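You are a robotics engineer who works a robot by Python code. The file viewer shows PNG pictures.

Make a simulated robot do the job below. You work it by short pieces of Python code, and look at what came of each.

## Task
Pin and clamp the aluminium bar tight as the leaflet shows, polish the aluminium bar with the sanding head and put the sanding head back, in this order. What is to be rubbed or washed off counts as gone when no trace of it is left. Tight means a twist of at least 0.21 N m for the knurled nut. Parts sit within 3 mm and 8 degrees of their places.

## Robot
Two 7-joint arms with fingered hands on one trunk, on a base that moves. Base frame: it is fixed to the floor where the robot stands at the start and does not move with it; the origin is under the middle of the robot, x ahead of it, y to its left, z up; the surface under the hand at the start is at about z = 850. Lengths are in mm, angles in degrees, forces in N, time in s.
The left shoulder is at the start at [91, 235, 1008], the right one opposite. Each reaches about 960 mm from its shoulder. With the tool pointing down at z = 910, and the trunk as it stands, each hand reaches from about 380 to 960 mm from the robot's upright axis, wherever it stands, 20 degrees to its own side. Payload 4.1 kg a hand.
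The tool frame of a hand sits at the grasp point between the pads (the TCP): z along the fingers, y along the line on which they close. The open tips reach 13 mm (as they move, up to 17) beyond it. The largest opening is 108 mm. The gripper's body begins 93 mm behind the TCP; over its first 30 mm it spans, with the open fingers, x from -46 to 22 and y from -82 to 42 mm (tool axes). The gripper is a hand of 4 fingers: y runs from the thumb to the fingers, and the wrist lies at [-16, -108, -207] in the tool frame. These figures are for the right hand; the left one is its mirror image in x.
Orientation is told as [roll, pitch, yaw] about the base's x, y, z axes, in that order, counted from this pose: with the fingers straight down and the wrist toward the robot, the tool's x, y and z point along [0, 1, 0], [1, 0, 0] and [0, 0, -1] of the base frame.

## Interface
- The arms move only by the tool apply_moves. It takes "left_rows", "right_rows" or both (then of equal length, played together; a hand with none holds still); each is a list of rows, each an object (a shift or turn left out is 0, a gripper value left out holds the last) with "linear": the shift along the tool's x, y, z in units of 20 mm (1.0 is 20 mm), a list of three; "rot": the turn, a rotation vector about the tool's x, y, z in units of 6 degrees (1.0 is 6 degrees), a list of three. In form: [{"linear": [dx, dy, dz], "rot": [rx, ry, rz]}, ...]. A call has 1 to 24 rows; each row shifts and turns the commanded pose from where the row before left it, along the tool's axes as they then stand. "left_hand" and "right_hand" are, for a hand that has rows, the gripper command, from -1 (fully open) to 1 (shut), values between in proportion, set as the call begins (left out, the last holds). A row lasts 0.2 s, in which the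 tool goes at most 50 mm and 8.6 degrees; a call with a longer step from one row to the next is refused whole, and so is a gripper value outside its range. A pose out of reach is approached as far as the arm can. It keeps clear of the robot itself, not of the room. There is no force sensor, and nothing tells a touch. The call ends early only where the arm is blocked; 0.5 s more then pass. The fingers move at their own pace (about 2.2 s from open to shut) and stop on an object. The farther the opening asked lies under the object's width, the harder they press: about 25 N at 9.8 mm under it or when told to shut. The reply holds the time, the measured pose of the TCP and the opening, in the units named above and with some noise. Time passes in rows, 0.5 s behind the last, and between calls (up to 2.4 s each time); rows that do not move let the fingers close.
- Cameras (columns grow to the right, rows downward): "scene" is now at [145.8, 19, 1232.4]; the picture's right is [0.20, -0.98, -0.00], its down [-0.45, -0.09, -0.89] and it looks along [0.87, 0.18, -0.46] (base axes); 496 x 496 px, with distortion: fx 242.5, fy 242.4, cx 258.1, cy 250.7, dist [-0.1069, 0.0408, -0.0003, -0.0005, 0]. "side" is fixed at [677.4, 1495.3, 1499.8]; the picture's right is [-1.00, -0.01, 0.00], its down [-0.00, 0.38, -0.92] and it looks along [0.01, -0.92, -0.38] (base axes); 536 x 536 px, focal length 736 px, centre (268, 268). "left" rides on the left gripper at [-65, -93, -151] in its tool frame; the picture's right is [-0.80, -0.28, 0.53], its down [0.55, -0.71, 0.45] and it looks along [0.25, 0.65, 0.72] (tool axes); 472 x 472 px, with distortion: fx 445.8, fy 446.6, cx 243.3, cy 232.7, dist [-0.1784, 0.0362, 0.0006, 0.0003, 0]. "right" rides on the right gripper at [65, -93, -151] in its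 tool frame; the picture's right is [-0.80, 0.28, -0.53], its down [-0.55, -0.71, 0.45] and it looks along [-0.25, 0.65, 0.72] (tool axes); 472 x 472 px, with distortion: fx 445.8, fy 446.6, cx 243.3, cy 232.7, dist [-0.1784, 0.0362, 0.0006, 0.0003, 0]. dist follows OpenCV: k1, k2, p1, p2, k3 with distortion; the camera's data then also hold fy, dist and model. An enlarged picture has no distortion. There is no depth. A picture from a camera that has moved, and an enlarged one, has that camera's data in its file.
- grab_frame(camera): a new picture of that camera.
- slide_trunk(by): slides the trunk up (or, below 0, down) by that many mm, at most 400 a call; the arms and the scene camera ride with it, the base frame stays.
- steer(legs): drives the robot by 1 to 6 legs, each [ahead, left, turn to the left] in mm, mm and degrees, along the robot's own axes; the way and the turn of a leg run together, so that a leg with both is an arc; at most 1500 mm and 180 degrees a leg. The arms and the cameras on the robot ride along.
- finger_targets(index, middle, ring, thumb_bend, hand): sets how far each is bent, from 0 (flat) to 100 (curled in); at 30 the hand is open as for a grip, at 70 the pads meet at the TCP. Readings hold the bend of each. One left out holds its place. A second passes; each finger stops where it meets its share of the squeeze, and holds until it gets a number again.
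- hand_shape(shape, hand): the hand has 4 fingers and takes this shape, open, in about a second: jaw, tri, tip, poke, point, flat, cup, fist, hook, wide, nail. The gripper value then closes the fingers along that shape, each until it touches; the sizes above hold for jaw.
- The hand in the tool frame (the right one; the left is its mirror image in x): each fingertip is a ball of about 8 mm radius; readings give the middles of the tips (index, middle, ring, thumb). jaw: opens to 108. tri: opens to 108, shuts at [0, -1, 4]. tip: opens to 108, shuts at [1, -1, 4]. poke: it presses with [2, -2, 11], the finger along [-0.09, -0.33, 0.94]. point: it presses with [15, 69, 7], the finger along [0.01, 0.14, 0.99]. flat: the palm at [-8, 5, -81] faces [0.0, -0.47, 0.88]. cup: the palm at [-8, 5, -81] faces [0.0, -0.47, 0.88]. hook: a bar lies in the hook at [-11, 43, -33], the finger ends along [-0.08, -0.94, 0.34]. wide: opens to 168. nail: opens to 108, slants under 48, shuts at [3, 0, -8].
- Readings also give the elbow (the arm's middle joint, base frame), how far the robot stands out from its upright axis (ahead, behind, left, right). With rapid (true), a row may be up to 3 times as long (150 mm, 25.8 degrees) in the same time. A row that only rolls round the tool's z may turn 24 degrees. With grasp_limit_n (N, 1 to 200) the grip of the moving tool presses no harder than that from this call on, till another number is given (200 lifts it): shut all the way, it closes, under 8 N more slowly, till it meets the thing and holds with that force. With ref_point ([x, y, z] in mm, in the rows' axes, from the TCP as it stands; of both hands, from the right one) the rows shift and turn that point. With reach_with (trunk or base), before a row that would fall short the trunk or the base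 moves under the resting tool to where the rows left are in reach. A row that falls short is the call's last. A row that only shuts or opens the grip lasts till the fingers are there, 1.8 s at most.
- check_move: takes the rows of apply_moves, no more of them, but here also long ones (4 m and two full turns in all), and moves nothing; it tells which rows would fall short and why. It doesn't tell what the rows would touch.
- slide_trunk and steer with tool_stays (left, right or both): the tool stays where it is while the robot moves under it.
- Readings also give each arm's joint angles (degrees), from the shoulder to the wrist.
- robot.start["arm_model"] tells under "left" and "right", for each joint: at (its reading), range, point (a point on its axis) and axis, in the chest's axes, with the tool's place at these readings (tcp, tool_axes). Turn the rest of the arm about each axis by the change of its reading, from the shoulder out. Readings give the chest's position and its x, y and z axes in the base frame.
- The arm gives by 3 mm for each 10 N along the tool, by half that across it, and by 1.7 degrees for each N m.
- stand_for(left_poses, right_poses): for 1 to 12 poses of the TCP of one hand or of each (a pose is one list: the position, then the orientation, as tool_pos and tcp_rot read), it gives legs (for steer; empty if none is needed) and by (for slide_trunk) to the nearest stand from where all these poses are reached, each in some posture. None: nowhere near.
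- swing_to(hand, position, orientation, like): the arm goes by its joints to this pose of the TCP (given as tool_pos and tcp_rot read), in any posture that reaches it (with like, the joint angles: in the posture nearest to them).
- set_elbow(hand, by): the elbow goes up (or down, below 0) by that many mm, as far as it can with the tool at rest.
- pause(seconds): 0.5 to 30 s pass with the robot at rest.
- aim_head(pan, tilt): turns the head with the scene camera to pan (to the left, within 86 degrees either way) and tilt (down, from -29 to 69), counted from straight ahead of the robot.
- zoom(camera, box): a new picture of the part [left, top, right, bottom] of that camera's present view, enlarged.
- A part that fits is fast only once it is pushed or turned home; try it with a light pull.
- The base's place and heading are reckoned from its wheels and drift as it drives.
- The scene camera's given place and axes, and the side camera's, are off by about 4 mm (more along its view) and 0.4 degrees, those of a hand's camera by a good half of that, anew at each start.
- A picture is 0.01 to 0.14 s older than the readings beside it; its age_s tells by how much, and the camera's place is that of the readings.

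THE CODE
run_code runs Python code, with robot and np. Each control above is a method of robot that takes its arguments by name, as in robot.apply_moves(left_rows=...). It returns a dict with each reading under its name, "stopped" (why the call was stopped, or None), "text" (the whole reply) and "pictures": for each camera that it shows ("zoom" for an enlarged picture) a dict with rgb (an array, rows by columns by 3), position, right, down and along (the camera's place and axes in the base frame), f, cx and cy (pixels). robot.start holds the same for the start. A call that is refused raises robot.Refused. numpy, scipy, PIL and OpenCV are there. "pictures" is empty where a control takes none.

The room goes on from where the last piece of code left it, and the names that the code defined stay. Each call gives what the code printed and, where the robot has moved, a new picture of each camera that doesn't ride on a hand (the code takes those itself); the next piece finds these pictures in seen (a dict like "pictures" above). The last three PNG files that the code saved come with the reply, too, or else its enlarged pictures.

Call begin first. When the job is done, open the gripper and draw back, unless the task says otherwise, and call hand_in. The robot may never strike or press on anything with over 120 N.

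Request:
begin()

```text
The code runs in /workdir/runs/start0.
time_s: 0.0
left_tool_pos: [612.6, 268.6, 1039.7]
left_tcp_rot: [-0.1, 0.1, 0.1]
left_gripper_width: 107.4
left_shape: jaw
left_bend: [30.0, 30.0, 30.0, 30.0]
left_fingertips: [[-9.5, 60.7, 3.2], [9.8, 62.6, 3.7], [27.4, 61.5, 1.1], [6.8, -60.9, 2.2]]
left_joint angles: [71.7, 63.8, -27.2, 118.7, 73.1, -107.4, 59.1]
left_elbow: [360.0, 512.2, 1029.4]
right_tool_pos: [534.1, -171.7, 1011.5]
right_tcp_rot: [0.1, 0.1, 0.0]
right_gripper_width: 107.5
right_shape: jaw
right_bend: [30.0, 30.0, 30.0, 30.0]
right_fingertips: [[8.2, 61.2, 3.7], [-10.0, 61.6, 3.6], [-27.9, 61.8, -0.2], [-7.2, -60.3, 1.9]]
right_joint angles: [86.0, 65.2, -41.2, 113.1, -101.6, 102.1, -117.7]
right_elbow: [362.5, -491.7, 1095.9]
trunk travel left (down, up): [-500.0, 440.0]
robot x, y, heading: [2.3, -0.2, -0.0]
stands out: [695.0, 289.0, 590.0, 568.0]
chest position: [5.2, -0.1, 994.0]
chest axes: [[1.0, 0.0, -0.0041], [0.0, 1.0, -0.0002], [0.0041, 0.0002, 1.0]]
head pan, tilt: [11.7, 27.1]
at 0 s; pictures: scene, side
```

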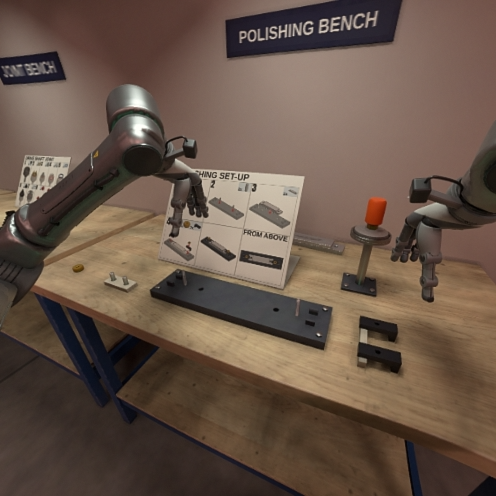

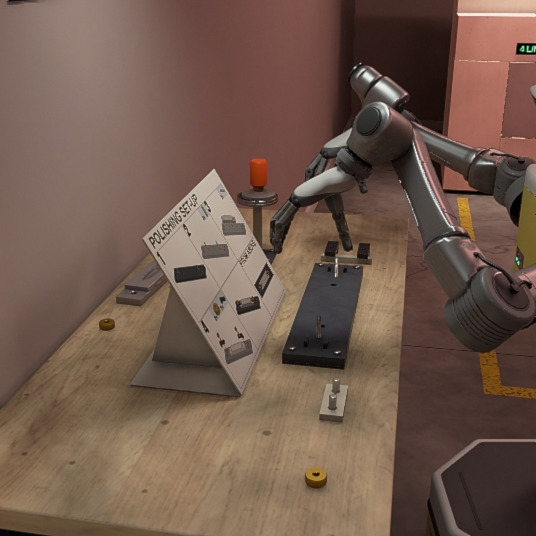

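```python
from PIL import Image
import cv2, json
print(robot.start.keys())
def sv(p,name):
    Image.fromarray(np.asarray(p['rgb']).astype(np.uint8)).save(name)
r=robot.zoom(camera='scene',box=[150,160,320,300]); print(r['text']); sv(r['pictures']['zoom'],'a.png')
r=robot.zoom(camera='side',box=[130,160,300,400]); sv(r['pictures']['zoom'],'b.png')
r=robot.grab_frame(camera='left'); sv(r['pictures']['left'],'c.png')
print({k:v for k,v in r['pictures']['left'].items() if k!='rgb'})
print(json.dumps(robot.start['arm_model']))
```

```text
dict_keys(['stopped', 'text', 'time_s', 'left_tool_pos', 'left_tcp_rot', 'left_gripper_width', 'left_shape', 'left_bend', 'left_fingertips', 'left_joint angles', 'left_elbow', 'right_tool_pos', 'right_tcp_rot', 'right_gripper_width', 'right_shape', 'right_bend', 'right_fingertips', 'right_joint angles', 'right_elbow', 'trunk travel left (down, up)', 'robot x, y, heading', 'stands out', 'chest position', 'chest axes', 'head pan, tilt', 'pictures', 'arm_model'])
2.84 times; it has an f, cx and cy of its own
{'position': array([ 520. ,  206. , 1191.5]), 'right': array([-0.284 , -0.7976, -0.5322]), 'down': array([-0.7062,  0.5493, -0.4467]), 'along': array([ 0.6486,  0.249 , -0.7193]), 'f': 445.8, 'cx': 243.3, 'cy': 232.7, 'fy': 446.6, 'dist': array([-0.1784,  0.0362,  0.0006,  0.0003,  0.    ]), 'model': 'radial', 'age_s': 0.039}
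{"left": {"at": [71.66, 63.82, -27.24, 118.7, 73.07, -107.39, 59.13], "range": [[-66.0, 170.0], [-23.0, 147.0], [-147.0, 147.0], [2.0, 144.0], [-164.0, 164.0], [-115.0, 115.0], [-172.0, 172.0]], "point": [[65.9, 165.4, 0.6], [86.5, 234.6, 14.9], [161.4, 321.7, 16.2], [354.8, 508.6, 38.7], [403.7, 435.2, 104.8], [494.7, 284.7, 258.8], [528.1, 284.7, 215.1]], "axis": [[0.0012, -0.9553, -0.2957], [0.3109, -0.2807, 0.908], [-0.6518, -0.7583, -0.0112], [0.4727, -0.3946, -0.788], [-0.2072, 0.8193, -0.5346], [-0.6818, -0.5128, -0.5216], [-0.6075, -0.0002, 0.7943]], "slides": [false, false, false, false, false, false, false], "tcp": [604.4, 268.5, 52.6], "tool_axes": [[0.0001, 1.0, 0.0003], [1.0, -0.0001, 0.0072], [0.0072, 0.0003, -1.0]]}, "right": {"at": [85.98, 65.23, -41.17, 113.12, -101.61, 102.05, -117.72], "range": [[-66.0, 170.0], [-23.0, 147.0], [-147.0, 147.0], [2.0, 144.0], [-164.0, 164.0], [-115.0, 115.0], [-172.0, 172.0]], "point": [[65.9, -165.9, 0.5], [87.6, -233.5, 19.9], [164.1, -316.7, 40.3], [359.6, -490.9, 105.5], [410.4, -412.6, 164.3], [417.0, -187.9, 228.6], [450.4, -187.9, 184.9]], "axis": [[-0.0012, -0.9554, 0.2953], [-0.0661, -0.2946, -0.9533], [0.6663, -0.7243, 0.1776], [-0.5156, -0.2753, 0.8114], [0.234, 0.8658, 0.4424], [-0.7037, 0.4648, -0.5374], [0.6073, 0.0007, -0.7945]], "slides": [false, false, false, false, false, false, false], "tcp": [526.6, -171.6, 22.4], "tool_axes": [[-0.0008, 1.0, 0.0003], [1.0, 0.0008, 0.0069], [0.0069, 0.0003, -1.0]]}}
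at 0 s; pictures: a.png, b.png, c.png
```

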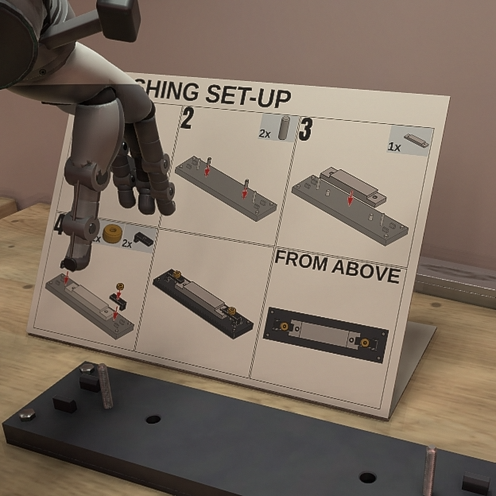

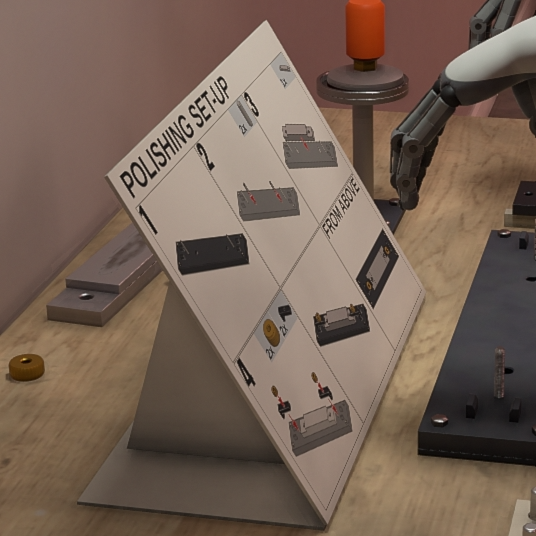

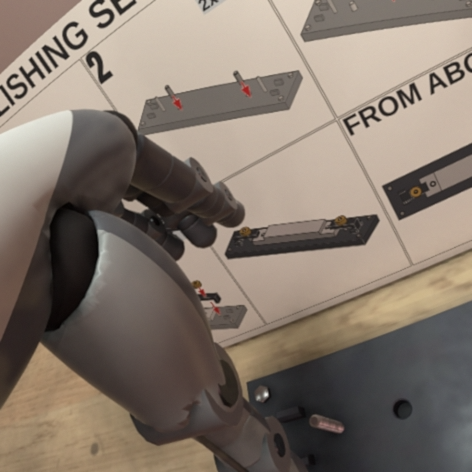

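```python
r=robot.zoom(camera='scene',box=[225,215,305,295]); sv(r['pictures']['zoom'],'a.png')
r=robot.zoom(camera='scene',box=[155,215,235,295]); sv(r['pictures']['zoom'],'b.png')
r=robot.zoom(camera='scene',box=[200,160,305,245]); sv(r['pictures']['zoom'],'c.png')
```

```text
at 0 s; pictures: a.png, b.png, c.png
```

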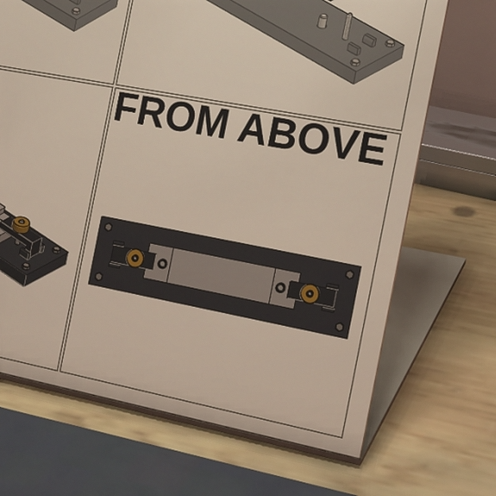

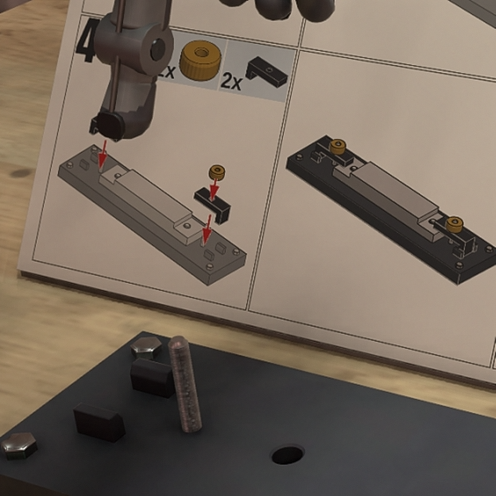

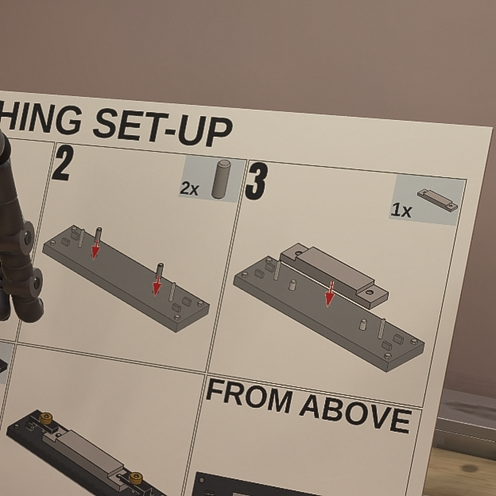

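```python
r=robot.zoom(camera='scene',box=[335,295,420,380]); sv(r['pictures']['zoom'],'a.png')
r=robot.zoom(camera='scene',box=[60,230,150,320]); sv(r['pictures']['zoom'],'b.png')
r=robot.zoom(camera='scene',box=[285,185,405,305]); sv(r['pictures']['zoom'],'c.png')
```

```text
at 0 s; pictures: a.png, b.png, c.png
```

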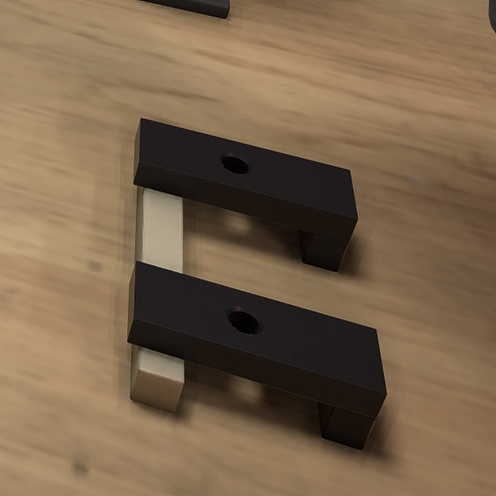

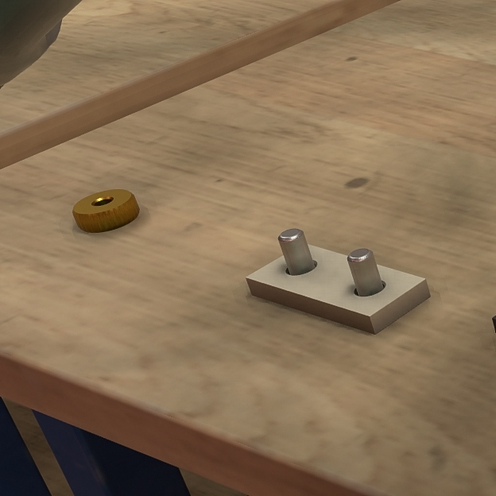

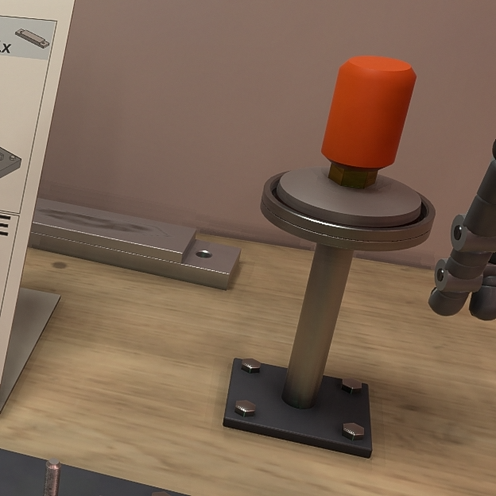

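```python
r=robot.zoom(camera='side',box=[270,230,400,370]); sv(r['pictures']['zoom'],'a.png')
r=robot.zoom(camera='side',box=[275,375,395,495]); sv(r['pictures']['zoom'],'b.png')
r=robot.zoom(camera='side',box=[85,245,185,345]); sv(r['pictures']['zoom'],'c.png')
```

```text
at 0 s; pictures: a.png, b.png, c.png
```

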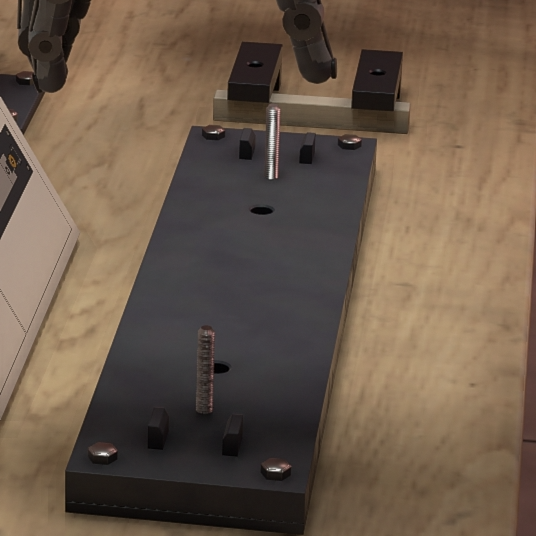

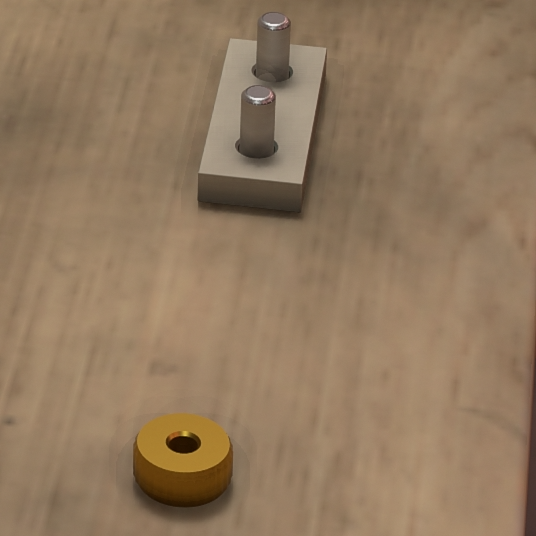

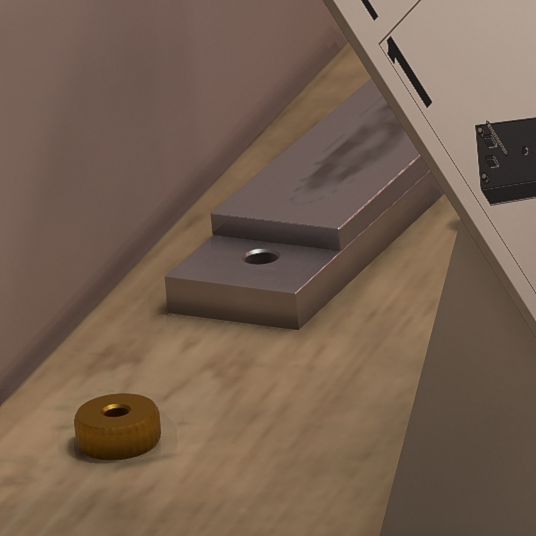

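```python
import numpy as np
from scipy.spatial.transform import Rotation as Ro
np.set_printoptions(precision=2,suppress=True,linewidth=160)
P={}
def zoom(cam,box,name=None,save=None):
    r=robot.zoom(camera=cam,box=[int(round(b)) for b in box]); p=r['pictures']['zoom']
    if name: P[name]=p
    if save: sv(p,save)
    return p
def grab(cam,name=None,save=None):
    r=robot.grab_frame(camera=cam); p=r['pictures'][cam]
    if name: P[name]=p
    if save: sv(p,save)
    return p
def ray(p,u,v):
    fx=p['f']; fy=p.get('fy',fx) or fx
    d=p.get('dist',None)
    if d is not None and np.any(np.asarray(d)!=0):
        K=np.array([[fx,0,p['cx']],[0,fy,p['cy']],[0,0,1.]])
        x,y=cv2.undistortPointsIter(np.array([[[u,v]]],float),K,np.asarray(d,float),None,None,(3,100,1e-9))[0,0]
    else:
        x=(u-p['cx'])/fx; y=(v-p['cy'])/fy
    w=x*np.array(p['right'])+y*np.array(p['down'])+np.array(p['along'])
    return np.array(p['position'],float),w/np.linalg.norm(w)
def proj(p,X):
    X=np.atleast_2d(np.array(X,float))-np.array(p['position'])
    M=np.array([p['right'],p['down'],p['along']]).T
    c=np.linalg.solve(M,X.T).T
    x=c[:,0]/c[:,2]; y=c[:,1]/c[:,2]
    d=p.get('dist',None)
    if d is not None:
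        k1,k2,p1,p2,k3=d; r2=x*x+y*y; s=1+k1*r2+k2*r2**2+k3*r2**3
        x,y=x*s+2*p1*x*y+p2*(r2+2*x*x), y*s+p1*(r2+2*y*y)+2*p2*x*y
    fy=p.get('fy',p['f']) or p['f']
    return np.squeeze(np.stack([p['f']*x+p['cx'],fy*y+p['cy']],1))
def onz(p,u,v,z):
    o,w=ray(p,u,v); return o+w*(z-o[2])/w[2]
def tri(*obs):
    A=np.zeros((3,3));b=np.zeros(3);L=[]
    for p,u,v in obs:
        o,w=ray(p,u,v); M=np.eye(3)-np.outer(w,w); A+=M; b+=M@o; L.append((M,o))
    X=np.linalg.solve(A,b)
    return X,np.array([np.linalg.norm(M@(X-o)) for M,o in L])
S1=zoom('scene',[60,230,150,320]); S2=zoom('side',[275,375,395,495])
print({k:v for k,v in S1.items() if k!='rgb'})
print('nut',tri((S1,102,201),(S2,183,441)))
print('pinL',tri((S1,290,235),(S2,258,94)))
print('pinR',tri((S1,360,256),(S2,274,20)))
print('blockcorner',tri((S1,246,277),(S2,303,183)))
S3=zoom('scene',[155,215,235,295]); S4=zoom('side',[270,230,400,370])
print('studL top',tri((S3,179,341),(S4,206,328)))
print('studL base',tri((S3,191,428),(S4,204,411)))
print('holeL',tri((S3,288,454),(S4,220,367)))
S5=zoom('scene',[255,270,345,360],save='a.png')
S6=zoom('scene',[335,295,420,380])
print('clamp near',tri((S6,243,319),(S4,377,72)))
print('clamp far',tri((S6,235,163),(S4,255,63)))
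S7=zoom('side',[220,145,300,275],save='b.png')
S8=zoom('scene',[285,185,405,305])
S9=zoom('side',[85,245,185,345])
```

```text
{'position': array([ 145.8,   19. , 1232.4]), 'right': array([ 0.2 , -0.98, -0.  ]), 'down': array([-0.45, -0.09, -0.89]), 'along': array([ 0.87,  0.18, -0.46]), 'f': 1197.5, 'cx': 1040.5, 'cy': 119.4, 'age_s': 0.025}
nut (array([622.41, 682.63, 865.38]), array([2.77, 2.77]))
pinL (array([588.48, 519.25, 884.39]), array([2.7, 2.7]))
pinR (array([579.07, 469.44, 883.96]), array([2.68, 2.68]))
blockcorner (array([574.5 , 541.76, 863.47]), array([3.16, 3.16]))
studL top (array([598.68, 302.36, 916.09]), array([2.74, 2.74]))
studL base (array([598.78, 303.88, 872.99]), array([2.89, 2.89]))
holeL (array([588.86, 256.67, 873.05]), array([3.62, 3.62]))
clamp near (array([ 468.31, -131.04,  879.11]), array([2.48, 2.48]))
clamp far (array([ 542.19, -145.05,  879.36]), array([2.22, 2.22]))
at 0 s; pictures: a.png, b.png
```

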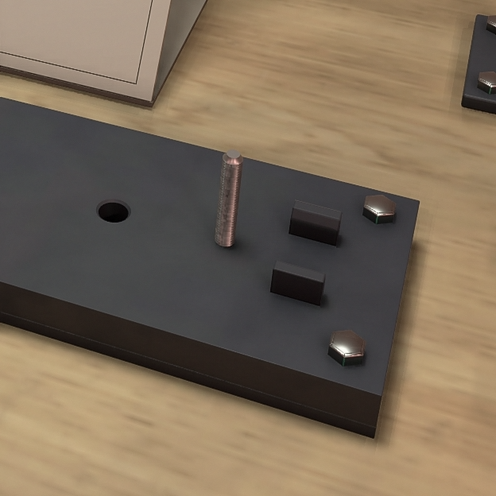

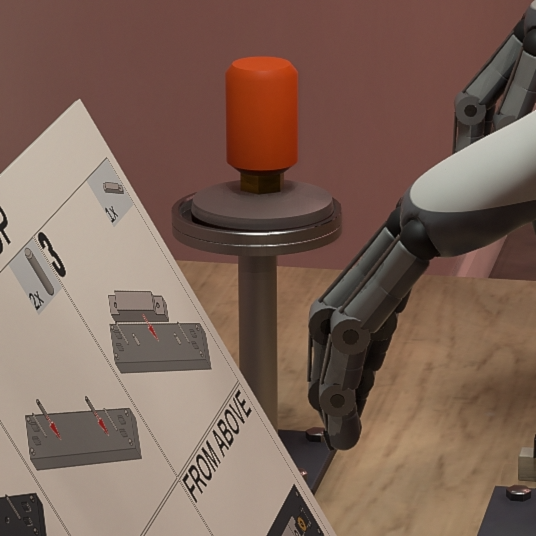

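```python
np.set_printoptions(precision=1,suppress=True,linewidth=160)
print('studR top',tri((S5,233,156),(S4,273,108)))
print('studR base',tri((S5,224,243),(S4,273,178)))
print('holeR',tri((S5,114,211),(S4,262,210)))
print('plate corner near R',tri((S5,382,395),(S4,377,139)))
print('plate corner far R',tri((S5,420,202),(S4,192,126)))
print('sander top',tri((S8,380,65),(S7,262,65)))
print('sander hex',tri((S8,354,176),(S7,262,180)))
sc=robot.start['pictures']['scene']; sd=robot.start['pictures']['side']
print('leaflet top right',tri((sc,305,176),(sd,215,169)))
print('leaflet bot right',tri((sc,283,288),(sd,287,292)))
print('leaflet bot left',tri((sc,159,259),(sd,241,395)))
print('leaflet top left',onz(sd,142,238,1060),onz(sd,142,238,1050))
print('leaflet base back left',onz(sd,130,385,853))
print('bar holeL',onz(S9,261,256,868),'bar holeR',onz(S8,204,254,868))
print('bar corner',onz(S9,166,312,852),onz(S9,299,329,852))
print('nut2',onz(S9,117,410,865))
print('table edge',onz(sd,392,520,852),onz(sd,410,220,852), 'wall',onz(sd,0,410,852),onz(sd,150,256,852))
print('table left edge',onz(sd,0,506,852),onz(sd,380,535,852))
for k in ['left','right']:
    print(robot.start[k+'_tool_pos'])
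grab('right',save='a.png')
```

```text
studR top (array([545.3,  18.7, 915. ]), array([2.9, 2.9]))
studR base (array([544. ,  19. , 872.2]), array([3., 3.]))
holeR (array([553.6,  64.6, 872.4]), array([3., 3.]))
plate corner near R (array([478.6, -39.4, 872.4]), array([3., 3.]))
plate corner far R (array([585.7, -59.6, 872. ]), array([2.7, 2.7]))
sander top (array([ 714.1, -140. , 1088.5]), array([2.1, 2.1]))
sander hex (array([ 714.5, -140.4, 1022.4]), array([1.6, 1.6]))
leaflet top right (array([ 799.4,   30.3, 1115.6]), array([3.4, 3.4]))
leaflet bot right (array([653.2,  61.3, 856.6]), array([5.9, 5.9]))
leaflet bot left (array([733.1, 467.7, 854.2]), array([3.7, 3.7]))
leaflet top left [ 906.7  298.  1060. ] [ 912.   270.7 1050. ]
leaflet base back left [916.1 442.  853. ]
bar holeL [968.9 104.9 868. ] bar holeR [920.6 -93.8 868. ]
bar corner [1003.6  122.1  852. ] [949.8 136.8 852. ]
nut2 [998.2 231.9 865. ]
table edge [527.9 758.2 852. ] [ 306.7 -417.5  852. ] wall [1107.1  516.3  852. ] [ 975.1 -143.5  852. ]
table left edge [1030.6  736.9  852. ] [546.5 784.7 852. ]
[612.6, 268.6, 1039.7]
[534.1, -171.7, 1011.5]
at 0 s; pictures: a.png
```

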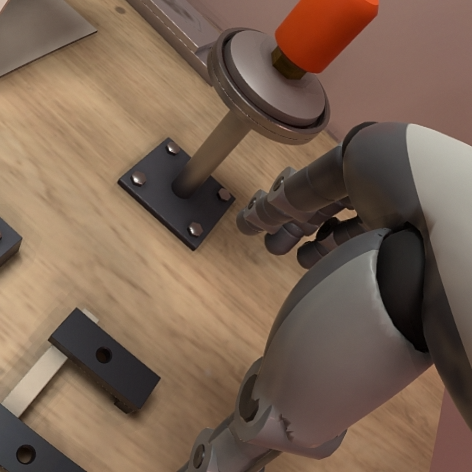

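```python
import time
R0=np.array([[0,1,0],[1,0,0],[0,0,-1.]])
def Rm(rpy): return Ro.from_euler('xyz',rpy,degrees=True).as_matrix()@R0
def rpy(R): return Ro.from_matrix(R@R0.T).as_euler('xyz',degrees=True)
last=dict(robot.start)
CMD={h:(np.array(last[h+'_tool_pos'],float),Rm(last[h+'_tcp_rot'])) for h in ('left','right')}
def upd(r):
    for k,v in r.items():
        if k not in('pictures',): last[k]=v
    if r.get('stopped'): print('STOPPED:',r['stopped'])
    return r
def meas(h): return np.array(last[h+'_tool_pos'],float),Rm(last[h+'_tcp_rot'])
def sync(h=None):
    for hh in ([h] if h else ['left','right']): CMD[hh]=meas(hh)
def st(h):
    print(h,np.array(last[h+'_tool_pos']),np.array(last[h+'_tcp_rot']),'w',last[h+'_gripper_width'],'q',np.array(last[h+'_joint angles']),'el',np.array(last[h+'_elbow']),'t',last['time_s'])
def mkrows(p0,Ra,p1,Rb,step=25,astep=6,nmin=1):
    rv=Ro.from_matrix(Ra.T@Rb).as_rotvec(); ang=np.degrees(np.linalg.norm(rv))
    n=int(max(nmin,np.ceil(np.linalg.norm(p1-p0)/step),np.ceil(ang/astep)))
    rows=[];R=Ra.copy(); dR=Ro.from_rotvec(rv/n).as_matrix()
    for i in range(n):
        rows.append({'linear':[float(x) for x in R.T@(p1-p0)/n/20],'rot':[float(x) for x in np.degrees(rv)/n/6]})
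        R=R@dR
    return rows
r=upd(robot.slide_trunk(by=200)); print(r['text'])
sync()
```

```text
time_s: 3.0
left_tool_pos: [613.4, 268.6, 1239.6]
left_tcp_rot: [-0.1, 0.1, 0.1]
left_gripper_width: 107.4
left_shape: jaw
left_bend: [30.0, 30.0, 30.0, 30.0]
left_fingertips: [[-9.5, 60.7, 3.2], [9.8, 62.6, 3.7], [27.4, 61.5, 1.1], [6.8, -60.9, 2.2]]
left_joint angles: [72.0, 63.8, -27.2, 118.6, 73.3, -107.6, 59.1]
left_elbow: [359.3, 509.0, 1227.4]
right_tool_pos: [536.5, -172.9, 1210.0]
right_tcp_rot: [0.1, 0.2, 0.1]
right_gripper_width: 107.5
right_shape: jaw
right_bend: [30.0, 30.0, 30.0, 30.0]
right_fingertips: [[8.2, 61.2, 3.7], [-10.0, 61.6, 3.6], [-27.9, 61.8, -0.2], [-7.2, -60.3, 1.9]]
right_joint angles: [86.2, 65.2, -41.1, 112.9, -101.4, 102.2, -117.9]
right_elbow: [362.5, -487.1, 1297.2]
trunk travel left (down, up): [-700.0, 240.0]
robot x, y, heading: [2.3, -0.2, -0.0]
stands out: [695.0, 289.0, 590.0, 568.0]
chest position: [4.9, -0.4, 1190.6]
chest axes: [[1.0, 0.0, -0.0044], [0.0, 1.0, -0.0002], [0.0044, 0.0002, 1.0]]
head pan, tilt: [11.7, 27.1]
at 3 s; pictures: scene, side
```

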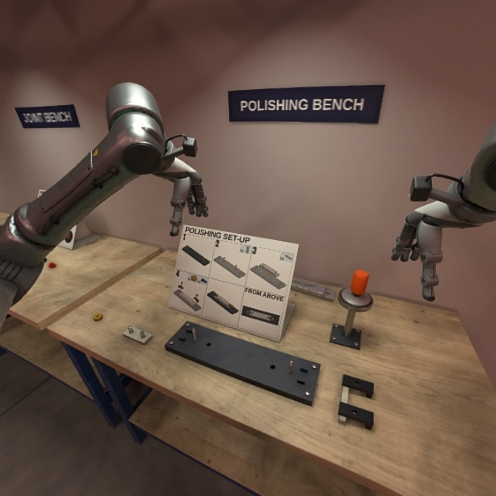

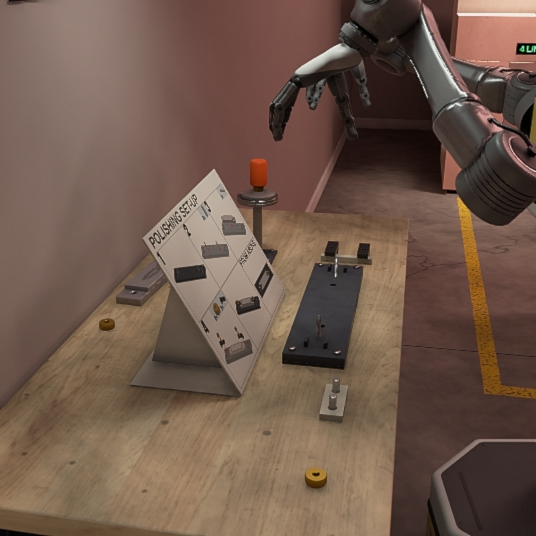

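```python
zoom('scene',[165,222,305,345],save='a.png')
grab('left','L0',save='b.png'); grab('right','R0',save='c.png')
```

```text
at 3 s; pictures: a.png, b.png, c.png
```

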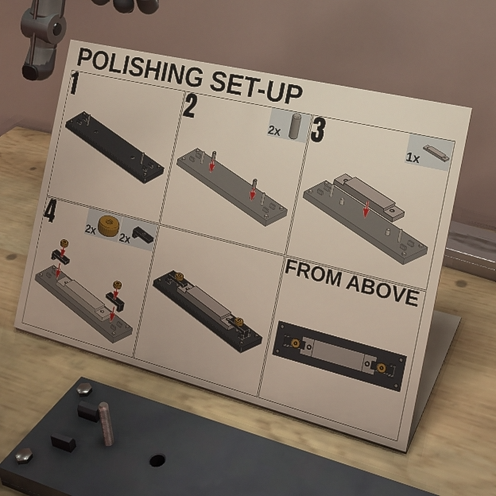

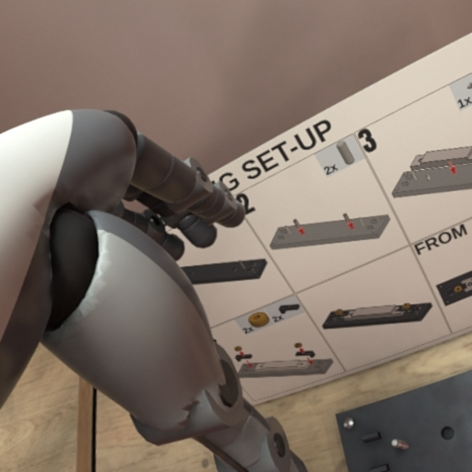

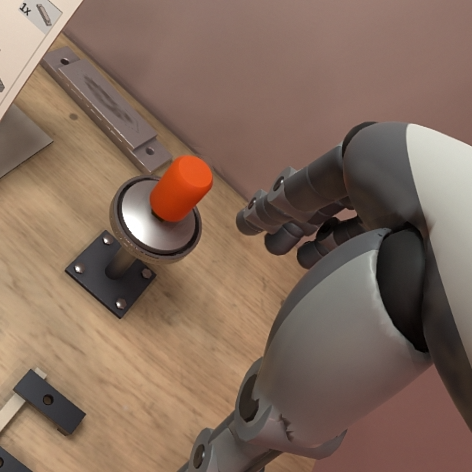

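```python
r=upd(robot.steer(legs=[[0,0,-10.9],[0,300,0]])); print(r['text']); sync()
r=upd(robot.aim_head(pan=0,tilt=45))
```

```text
time_s: 6.3
left_tool_pos: [706.1, 441.5, 1239.4]
left_tcp_rot: [0.0, 0.1, -10.7]
left_gripper_width: 107.4
left_shape: jaw
left_bend: [30.0, 30.0, 30.0, 30.0]
left_fingertips: [[-9.5, 60.7, 3.2], [9.8, 62.6, 3.7], [27.4, 61.5, 1.1], [6.8, -60.9, 2.2]]
left_joint angles: [72.0, 63.8, -27.2, 118.5, 73.4, -107.6, 59.1]
left_elbow: [502.7, 723.7, 1232.3]
right_tool_pos: [547.6, 23.6, 1210.9]
right_tcp_rot: [-0.2, 0.1, -10.6]
right_gripper_width: 107.5
right_shape: jaw
right_bend: [30.0, 30.0, 30.0, 30.0]
right_fingertips: [[8.2, 61.2, 3.7], [-10.0, 61.6, 3.6], [-27.9, 61.8, -0.2], [-7.2, -60.3, 1.9]]
right_joint angles: [86.2, 65.2, -41.1, 112.9, -101.4, 102.3, -117.8]
right_elbow: [318.6, -258.2, 1296.4]
trunk travel left (down, up): [-698.0, 242.0]
robot x, y, heading: [49.3, 293.4, -10.7]
stands out: [695.0, 289.0, 591.0, 566.0]
chest position: [58.4, 290.9, 1191.3]
chest axes: [[0.9824, -0.1867, -0.0041], [0.1867, 0.9824, -0.0011], [0.0042, 0.0003, 1.0]]
head pan, tilt: [11.7, 27.1]
at 7 s; pictures: scene, side
```

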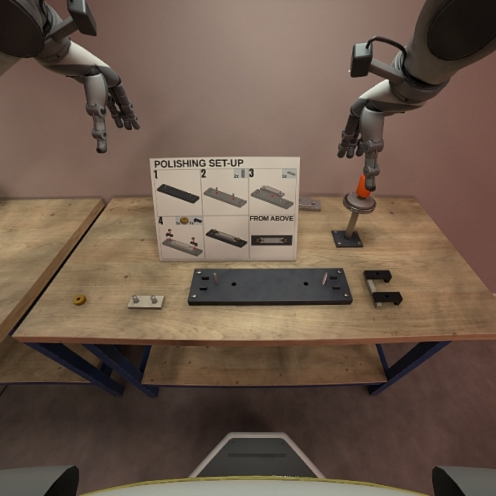

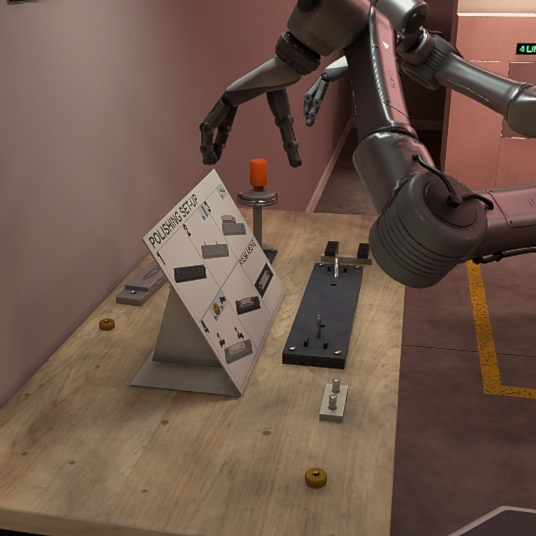

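```python
TH=-10.9
RB=Ro.from_euler('z',TH,degrees=True).as_matrix()
def B(n,u,z): return RB@np.array([n,u,z],float)
def toB(p): return RB.T@np.array(p,float)
def RBn(roll=0,pitch=0,yaw=0): return RB@Rm([roll,pitch,yaw])
def rpyB(R): return rpy(RB.T@R)
def sb(h):
    p,R=meas(h); c,Rc=CMD[h]
    print(h,'B',toB(p),rpyB(R),'err',toB(p-c),np.degrees(Ro.from_matrix(RB.T@R@Rc.T@RB).as_rotvec()),'w',last[h+'_gripper_width'],'q',np.round(last[h+'_joint angles']),'el',np.round(toB(last[h+'_elbow'])),'t',last['time_s'])
def play(h,rows,grip=None,**kw):
    r=None
    for i in range(0,len(rows),24):
        a={h+'_rows':rows[i:i+24]}
        if grip is not None: a[h+'_hand']=float(grip)
        a.update(kw)
        r=upd(robot.apply_moves(**a))
        if r.get('stopped'): 
            print(r['text'][:600]); sync(h); return r
        p,R=CMD[h]; p=p.copy()
        for row in rows[i:i+24]:
            p=p+R@(np.array(row.get('linear',[0,0,0]))*20); R=R@Ro.from_rotvec(np.radians(np.array(row.get('rot',[0,0,0]))*6.)).as_matrix()
        CMD[h]=(p,R)
    return r
def go(h,p=None,R=None,step=25,astep=6,grip=None,nmin=1,show=True,**kw):
    p0,Ra=CMD[h]
    p=p0 if p is None else np.array(p,float); R=Ra if R is None else R
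    r=play(h,mkrows(p0,Ra,p,R,step,astep,nmin),grip,**kw)
    if show: sb(h)
    return r
def chk(h,p=None,R=None):
    p0,Ra=CMD[h]
    p=p0 if p is None else np.array(p,float); R=Ra if R is None else R
    rows=mkrows(p0,Ra,p,R,1e9,1e9,8)
    r=robot.check_move(**{h+'_rows':rows}); print(r['text']); return r
def shape(h,s):
    r=upd(robot.hand_shape(shape=s,hand=h)); print(last[h+'_fingertips'],last[h+'_gripper_width'],last[h+'_bend']); return r
chk('left',B(480,596,1050),RBn())
r=go('left',B(480,596,1240),RBn())
r=go('left',B(480,596,1020),RBn())
print(r['text']); print(r['pictures'].keys())
shape('left','tri')
grab('left',save='a.png')
zoom('side',[250,200,430,380],save='b.png')
```

```text
left hand would fall short: row 7, 8 (row 7: joint 4, 6 at its end (1 is at the shoulder); short by 20.0 mm and 0.0 degrees; another posture of the arm reaches the last pose; with reach_with the robot looks for a place from which the rows are in reach)
left fingertips at the last pose, as now bent (base frame): [[641.0, 473.0, 1048.0], [646.0, 492.0, 1048.0], [649.0, 509.0, 1052.0], [524.0, 512.0, 1050.0]]
left B [ 477.5  595.1 1241.7] [0.1 0.1 0.2] err [-2.5 -0.9  1.7] [0.1 0.1 0.2] w 107.4 q [ 69.  89. -23. 139.  94. -97.  69.] el [ 220.  877. 1293.] t 9.8
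left B [ 480.5  594.3 1177.5] [ 0.1  0.2 -0.2] err [  0.5  -1.7 157.5] [ 0.1  0.2 -0.2] w 107.6 q [  50.   72.   -5.  144.   82. -111.   69.] el [ 275.  865. 1172.] t 11.6
time_s: 11.6
left_tool_pos: [584.2, 492.7, 1177.5]
left_tcp_rot: [0.1, 0.2, -11.1]
left_gripper_width: 107.6
left_shape: jaw
left_bend: [30.0, 30.0, 30.0, 30.0]
left_fingertips: [[-9.5, 60.7, 3.2], [9.8, 62.6, 3.7], [27.4, 61.5, 1.1], [6.8, -60.9, 2.2]]
left_joint angles: [50.1, 71.8, -5.4, 143.9, 82.5, -110.7, 68.8]
left_elbow: [433.5, 797.6, 1172.0]
left hand out of reach, approached as far as the arm can: row 3 (row 3: joint 4 at its end (1 is at the shoulder); short by 9.0 mm and 0.0 degrees)
right_tool_pos: [546.5, 22.9, 1211.6]
right_tcp_rot: [-0.1, 0.1, -10.6]
right_gripper_width: 107.5
right_shape: jaw
right_bend: [30.0, 30.0, 30.0, 30.0]
right_fingertips: [[8.2, 61.2, 3.7], [-10.0, 61.6, 3.6], [-27.9, 61.8, -0.2], [-7.2, -60.3, 1.9]]
right_joint angles: [86.5, 65.2, -41.3, 112.6, -101.3, 102.3, -118.0]
right_elbow: [319.0, -258.9, 1295.6]
left joints allow a turn about the tool's z of: [240.0, 0.0]
trunk travel left (down, up): [-698.0, 242.0]
robot x, y, heading: [49.3, 293.3, -10.7]
stands out: [617.0, 289.0, 647.0, 567.0]
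chest position: [57.0, 290.6, 1188.8]
chest axes: [[0.9823, -0.187, -0.0034], [0.187, 0.9824, -0.0004], [0.0034, -0.0002, 1.0]]
head pan, tilt: [0.0, 45.1]
dict_keys([])
[[-10.0, 61.1, 4.5], [9.8, 62.6, 3.7], [26.8, -8.0, -54.1], [6.8, -60.9, 2.2]] 105.4 [30.0, 30.0, 92.0, 31.0]
at 12 s; pictures: scene, side, a.png, b.png
```

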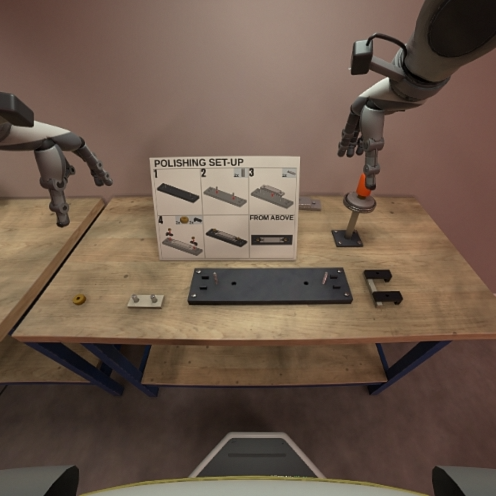

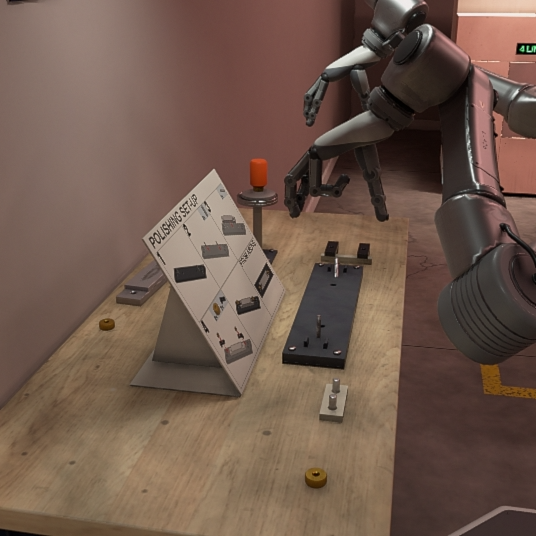

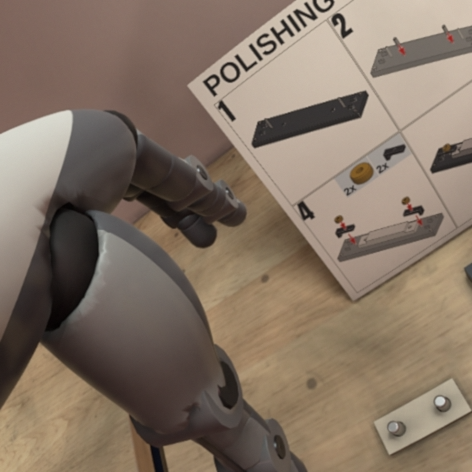

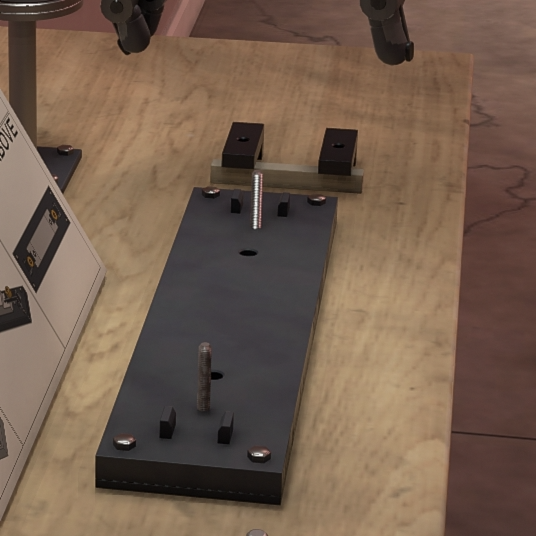

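```python
AM=robot.start['arm_model']
def fk(h,q):
    m=AM[h]; R=np.eye(3); t=np.zeros(3); pts=[]; axs=[]
    for i in range(7):
        p=np.array(m['point'][i]); a=np.array(m['axis'][i]); a=a/np.linalg.norm(a)
        pts.append(R@p+t); axs.append(R@a)
        Ri=Ro.from_rotvec(a*np.radians(q[i]-m['at'][i])).as_matrix()
        t=R@(p-Ri@p)+t; R=R@Ri
    return R@np.array(m['tcp'])+t, R@np.array(m['tool_axes']).T, np.array(pts), np.array(axs)
def chest():
    return np.array(last['chest position']), np.array(last['chest axes']).T
for h in ('left','right'):
    p,R,pts,axs=fk(h,last[h+'_joint angles']); c,C=chest()
    print(c+C@p,last[h+'_tool_pos'],rpy(C@R)); print(c+pts@C.T, last[h+'_elbow'])
def play(h,rows,grip=None,**kw):
    r=None
    for i in range(0,len(rows),24):
        a={h+'_rows':rows[i:i+24]}
        if grip is not None: a[h+'_hand']=float(grip)
        a.update(kw)
        r=upd(robot.apply_moves(**a))
        bad=[l for l in r['text'].split('\n') if 'out of reach' in l or 'short' in l or 'blocked' in l]
        if r.get('stopped') or bad: 
            print('!!',bad); sync(h); r['bad']=True; return r
        p,R=CMD[h]; p=p.copy()
        for row in rows[i:i+24]:
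            p=p+R@(np.array(row.get('linear',[0,0,0]))*20); R=R@Ro.from_rotvec(np.radians(np.array(row.get('rot',[0,0,0]))*6.)).as_matrix()
        CMD[h]=(p,R)
    return r
r=upd(robot.steer(legs=[[-150,0,0]])); sync(); sb('left'); sb('right'); print(last['robot x, y, heading'])
```

```text
[ 580.   493.8 1179.1] [584.6, 493.8, 1176.3] [  0.1  -0.1 -11.1]
[[ 153.   440.8 1189.1]
 [ 182.7  507.7 1196.5]
 [ 251.9  598.4 1183.4]
 [ 433.5  797.9 1174. ]
 [ 449.2  711.1 1240.1]
 [ 476.4  530.4 1385.9]
 [ 509.   524.1 1342. ]] [433.5, 797.6, 1172.0]
[ 542.8   23.3 1213. ] [546.9, 22.8, 1211.4] [ -0.1  -0.1 -10.8]
[[  91.   115.3 1189.1]
 [  99.8   44.9 1208.7]
 [ 159.6  -50.9 1229.5]
 [ 319.4 -258.  1295.6]
 [ 384.2 -191.  1354.7]
 [ 433.4   28.1 1419.9]
 [ 465.9   21.7 1376. ]] [319.8, -261.0, 1294.1]
left B [ 333.4  592.7 1177. ] [ 0.1  0.2 -0.2] err [0. 0. 0.] [-0.  0.  0.] w 105.6 q [  50.   72.   -6.  144.   82. -111.   69.] el [ 126.  863. 1175.] t 14.5
right B [ 385.2  124.8 1210.8] [0. 0. 0.] err [0. 0. 0.] [0. 0. 0.] w 107.5 q [  86.   65.  -41.  113. -101.  102. -118.] el [ 213. -195. 1298.] t 14.5
[-88.9, 321.5, -10.6]
at 14 s; pictures: scene, side
```

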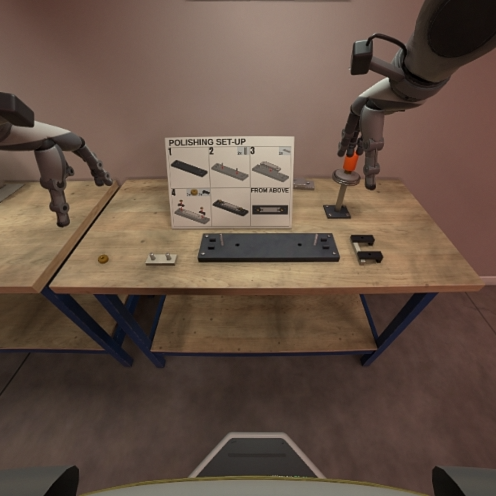

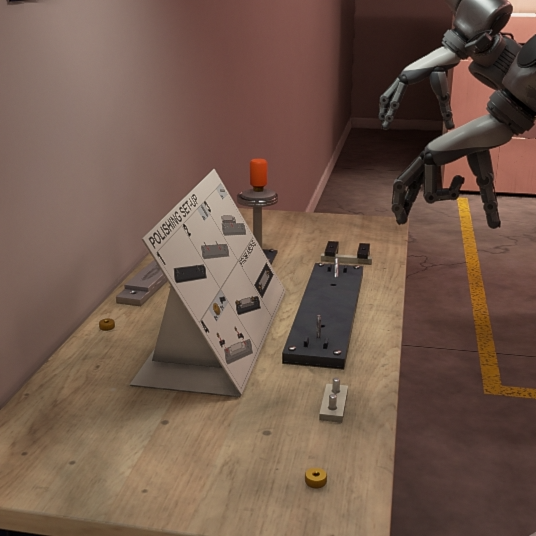

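```python
go('left',B(470,596,1177),RBn())
go('left',B(470,596,980),RBn())
def grip(h,g,n=1,**kw):
    r=play(h,[{'linear':[0,0,0],'rot':[0,0,0]}]*n,g,**kw); print('grip',g,'w',last[h+'_gripper_width'],last[h+'_fingertips'],last[h+'_bend']); return r
for g in [0,0.4,0.6,0.8,1.0]:
    grip('left',g)
grab('left',save='a.png')
zoom('side',[270,240,410,380],save='b.png')
zoom('scene',[110,170,200,270],save='c.png')
```

```text
left B [ 467.5  596.4 1177.9] [ 0.1  0.1 -0.2] err [-2.5  0.4  0.9] [ 0.1  0.1 -0.2] w 105.6 q [ 63.  69. -29. 121.  70. -98.  57.] el [ 168.  837. 1202.] t 16.8
left B [468.1 596.8 980.9] [ 0.1  0.2 -0.2] err [-1.9  0.8  0.9] [ 0.1  0.2 -0.2] w 105.6 q [ 40.  65. -37. 126.  47. -83.  60.] el [ 126.  849. 1098.] t 19.3
grip 0 w 52.8 [[-8.7, 33.6, 4.3], [8.7, 35.1, 4.3], [27.2, -8.3, -59.7], [2.9, -34.1, 2.8]] [50.0, 50.0, 95.0, 50.0]
grip 0.4 w 30.8 [[-8.9, 19.5, 3.9], [10.1, 20.9, 2.4], [27.1, -6.4, -61.4], [0.4, -20.8, 2.9]] [61.0, 61.0, 96.0, 59.0]
grip 0.6 w 19.7 [[-9.0, 18.3, 3.9], [8.6, 17.5, 4.5], [27.1, -8.4, -60.4], [1.0, -18.8, 3.2]] [62.0, 63.0, 95.0, 63.0]
grip 0.8 w 11.9 [[-9.5, 13.1, 4.8], [9.6, 12.7, 3.7], [27.1, -8.4, -60.4], [-0.2, -12.5, 2.8]] [67.0, 67.0, 95.0, 66.0]
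grip 1.0 w 0.1 [[-9.6, 5.2, 4.0], [9.0, 3.0, 3.7], [27.1, -8.4, -60.4], [-2.0, -5.3, 3.0]] [70.0, 71.0, 95.0, 70.0]
at 26 s; pictures: scene, side, a.png, b.png, c.png
```

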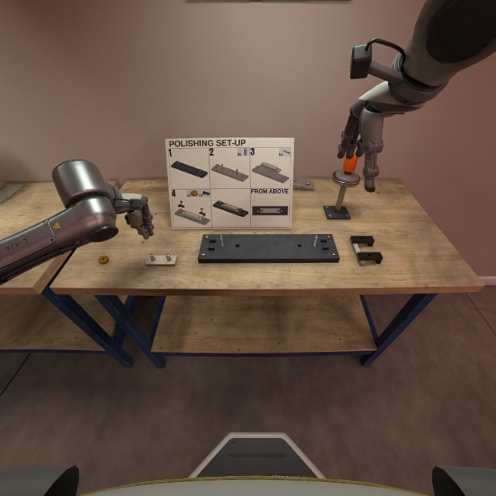

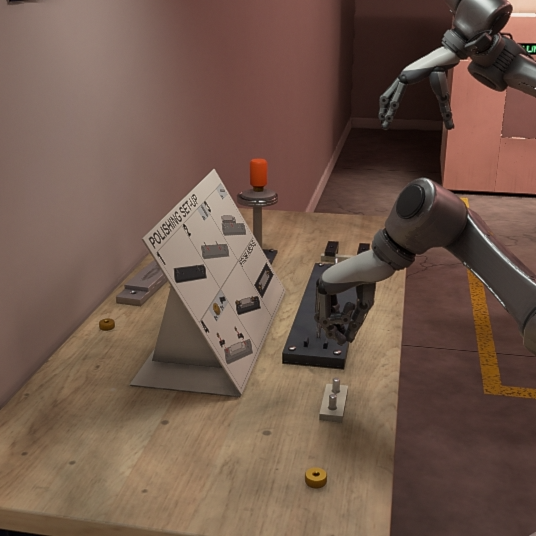

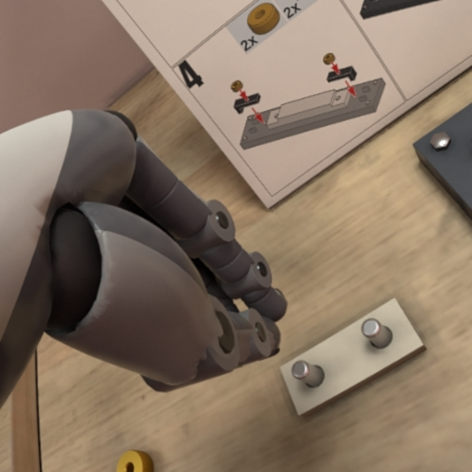

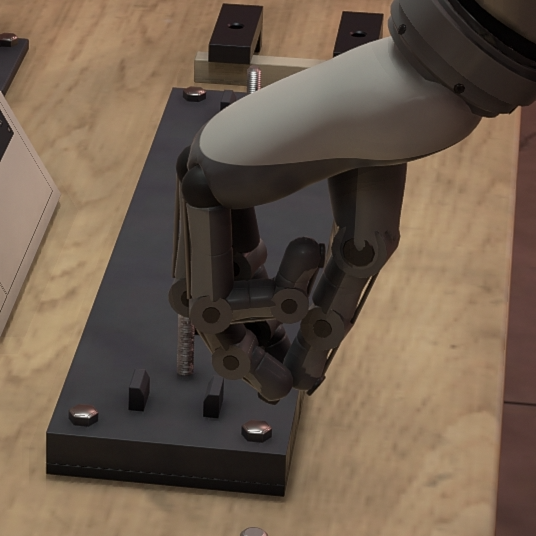

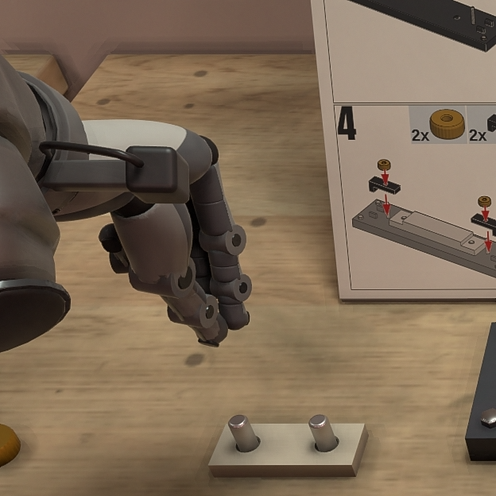

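```python
L=[];Cc=[]
for i in range(8):
    upd(robot.pause(seconds=0.5)); p,R=meas('left'); L.append(np.r_[toB(p),rpyB(R)])
    g=grab('left'); Cc.append(np.r_[R.T@(g['position']-p), (R.T@g['along'])*100])
L=np.array(L); np.set_printoptions(precision=2); print(L); print(L.std(0)); print(np.array(Cc))
def zat(cam,X,half=40,name=None,save=None,full=None):
    g=full or grab(cam)
    u,v=proj(g,X); W=g['rgb'].shape[1]
    u=min(max(u,half),W-half); v=min(max(v,half),W-half)
    return zoom(cam,[u-half,v-half,u+half,v+half],name,save)
z=zoom('left',[270,285,430,445],'pz1',save='a.png'); print({k:v for k,v in z.items() if k!='rgb'})
```

```text
[[468.25 597.02 980.9    0.1    0.2   -0.2 ]
 [468.25 597.02 980.9    0.1    0.2   -0.2 ]
 [468.25 597.02 980.9    0.1    0.2   -0.2 ]
 [468.25 597.02 980.9    0.1    0.2   -0.2 ]
 [468.25 597.02 980.9    0.1    0.2   -0.2 ]
 [468.25 597.02 980.9    0.1    0.2   -0.2 ]
 [468.25 597.02 980.9    0.1    0.2   -0.2 ]
 [468.25 597.02 980.9    0.1    0.2   -0.2 ]]
[0. 0. 0. 0. 0. 0.]
[[ -65.7   -94.18 -151.09   24.85   65.15   71.68]
 [ -65.7   -94.18 -151.09   24.86   65.15   71.68]
 [ -65.7   -94.18 -151.09   24.85   65.15   71.68]
 [ -65.7   -94.18 -151.09   24.86   65.15   71.68]
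 [ -65.7   -94.18 -151.09   24.85   65.15   71.68]
 [ -65.7   -94.18 -151.09   24.85   65.15   71.68]
 [ -65.7   -94.18 -151.09   24.85   65.15   71.68]
 [ -65.7   -94.18 -151.09   24.85   65.15   71.68]]
{'position': array([ 468.1,  451. , 1132.2]), 'right': array([-0.43, -0.73, -0.53]), 'down': array([-0.59,  0.68, -0.45]), 'along': array([ 0.68,  0.12, -0.72]), 'f': 1192.1, 'cx': -69.6, 'cy': -140.2, 'age_s': 0.046}
at 32 s; pictures: scene, side, a.png
```

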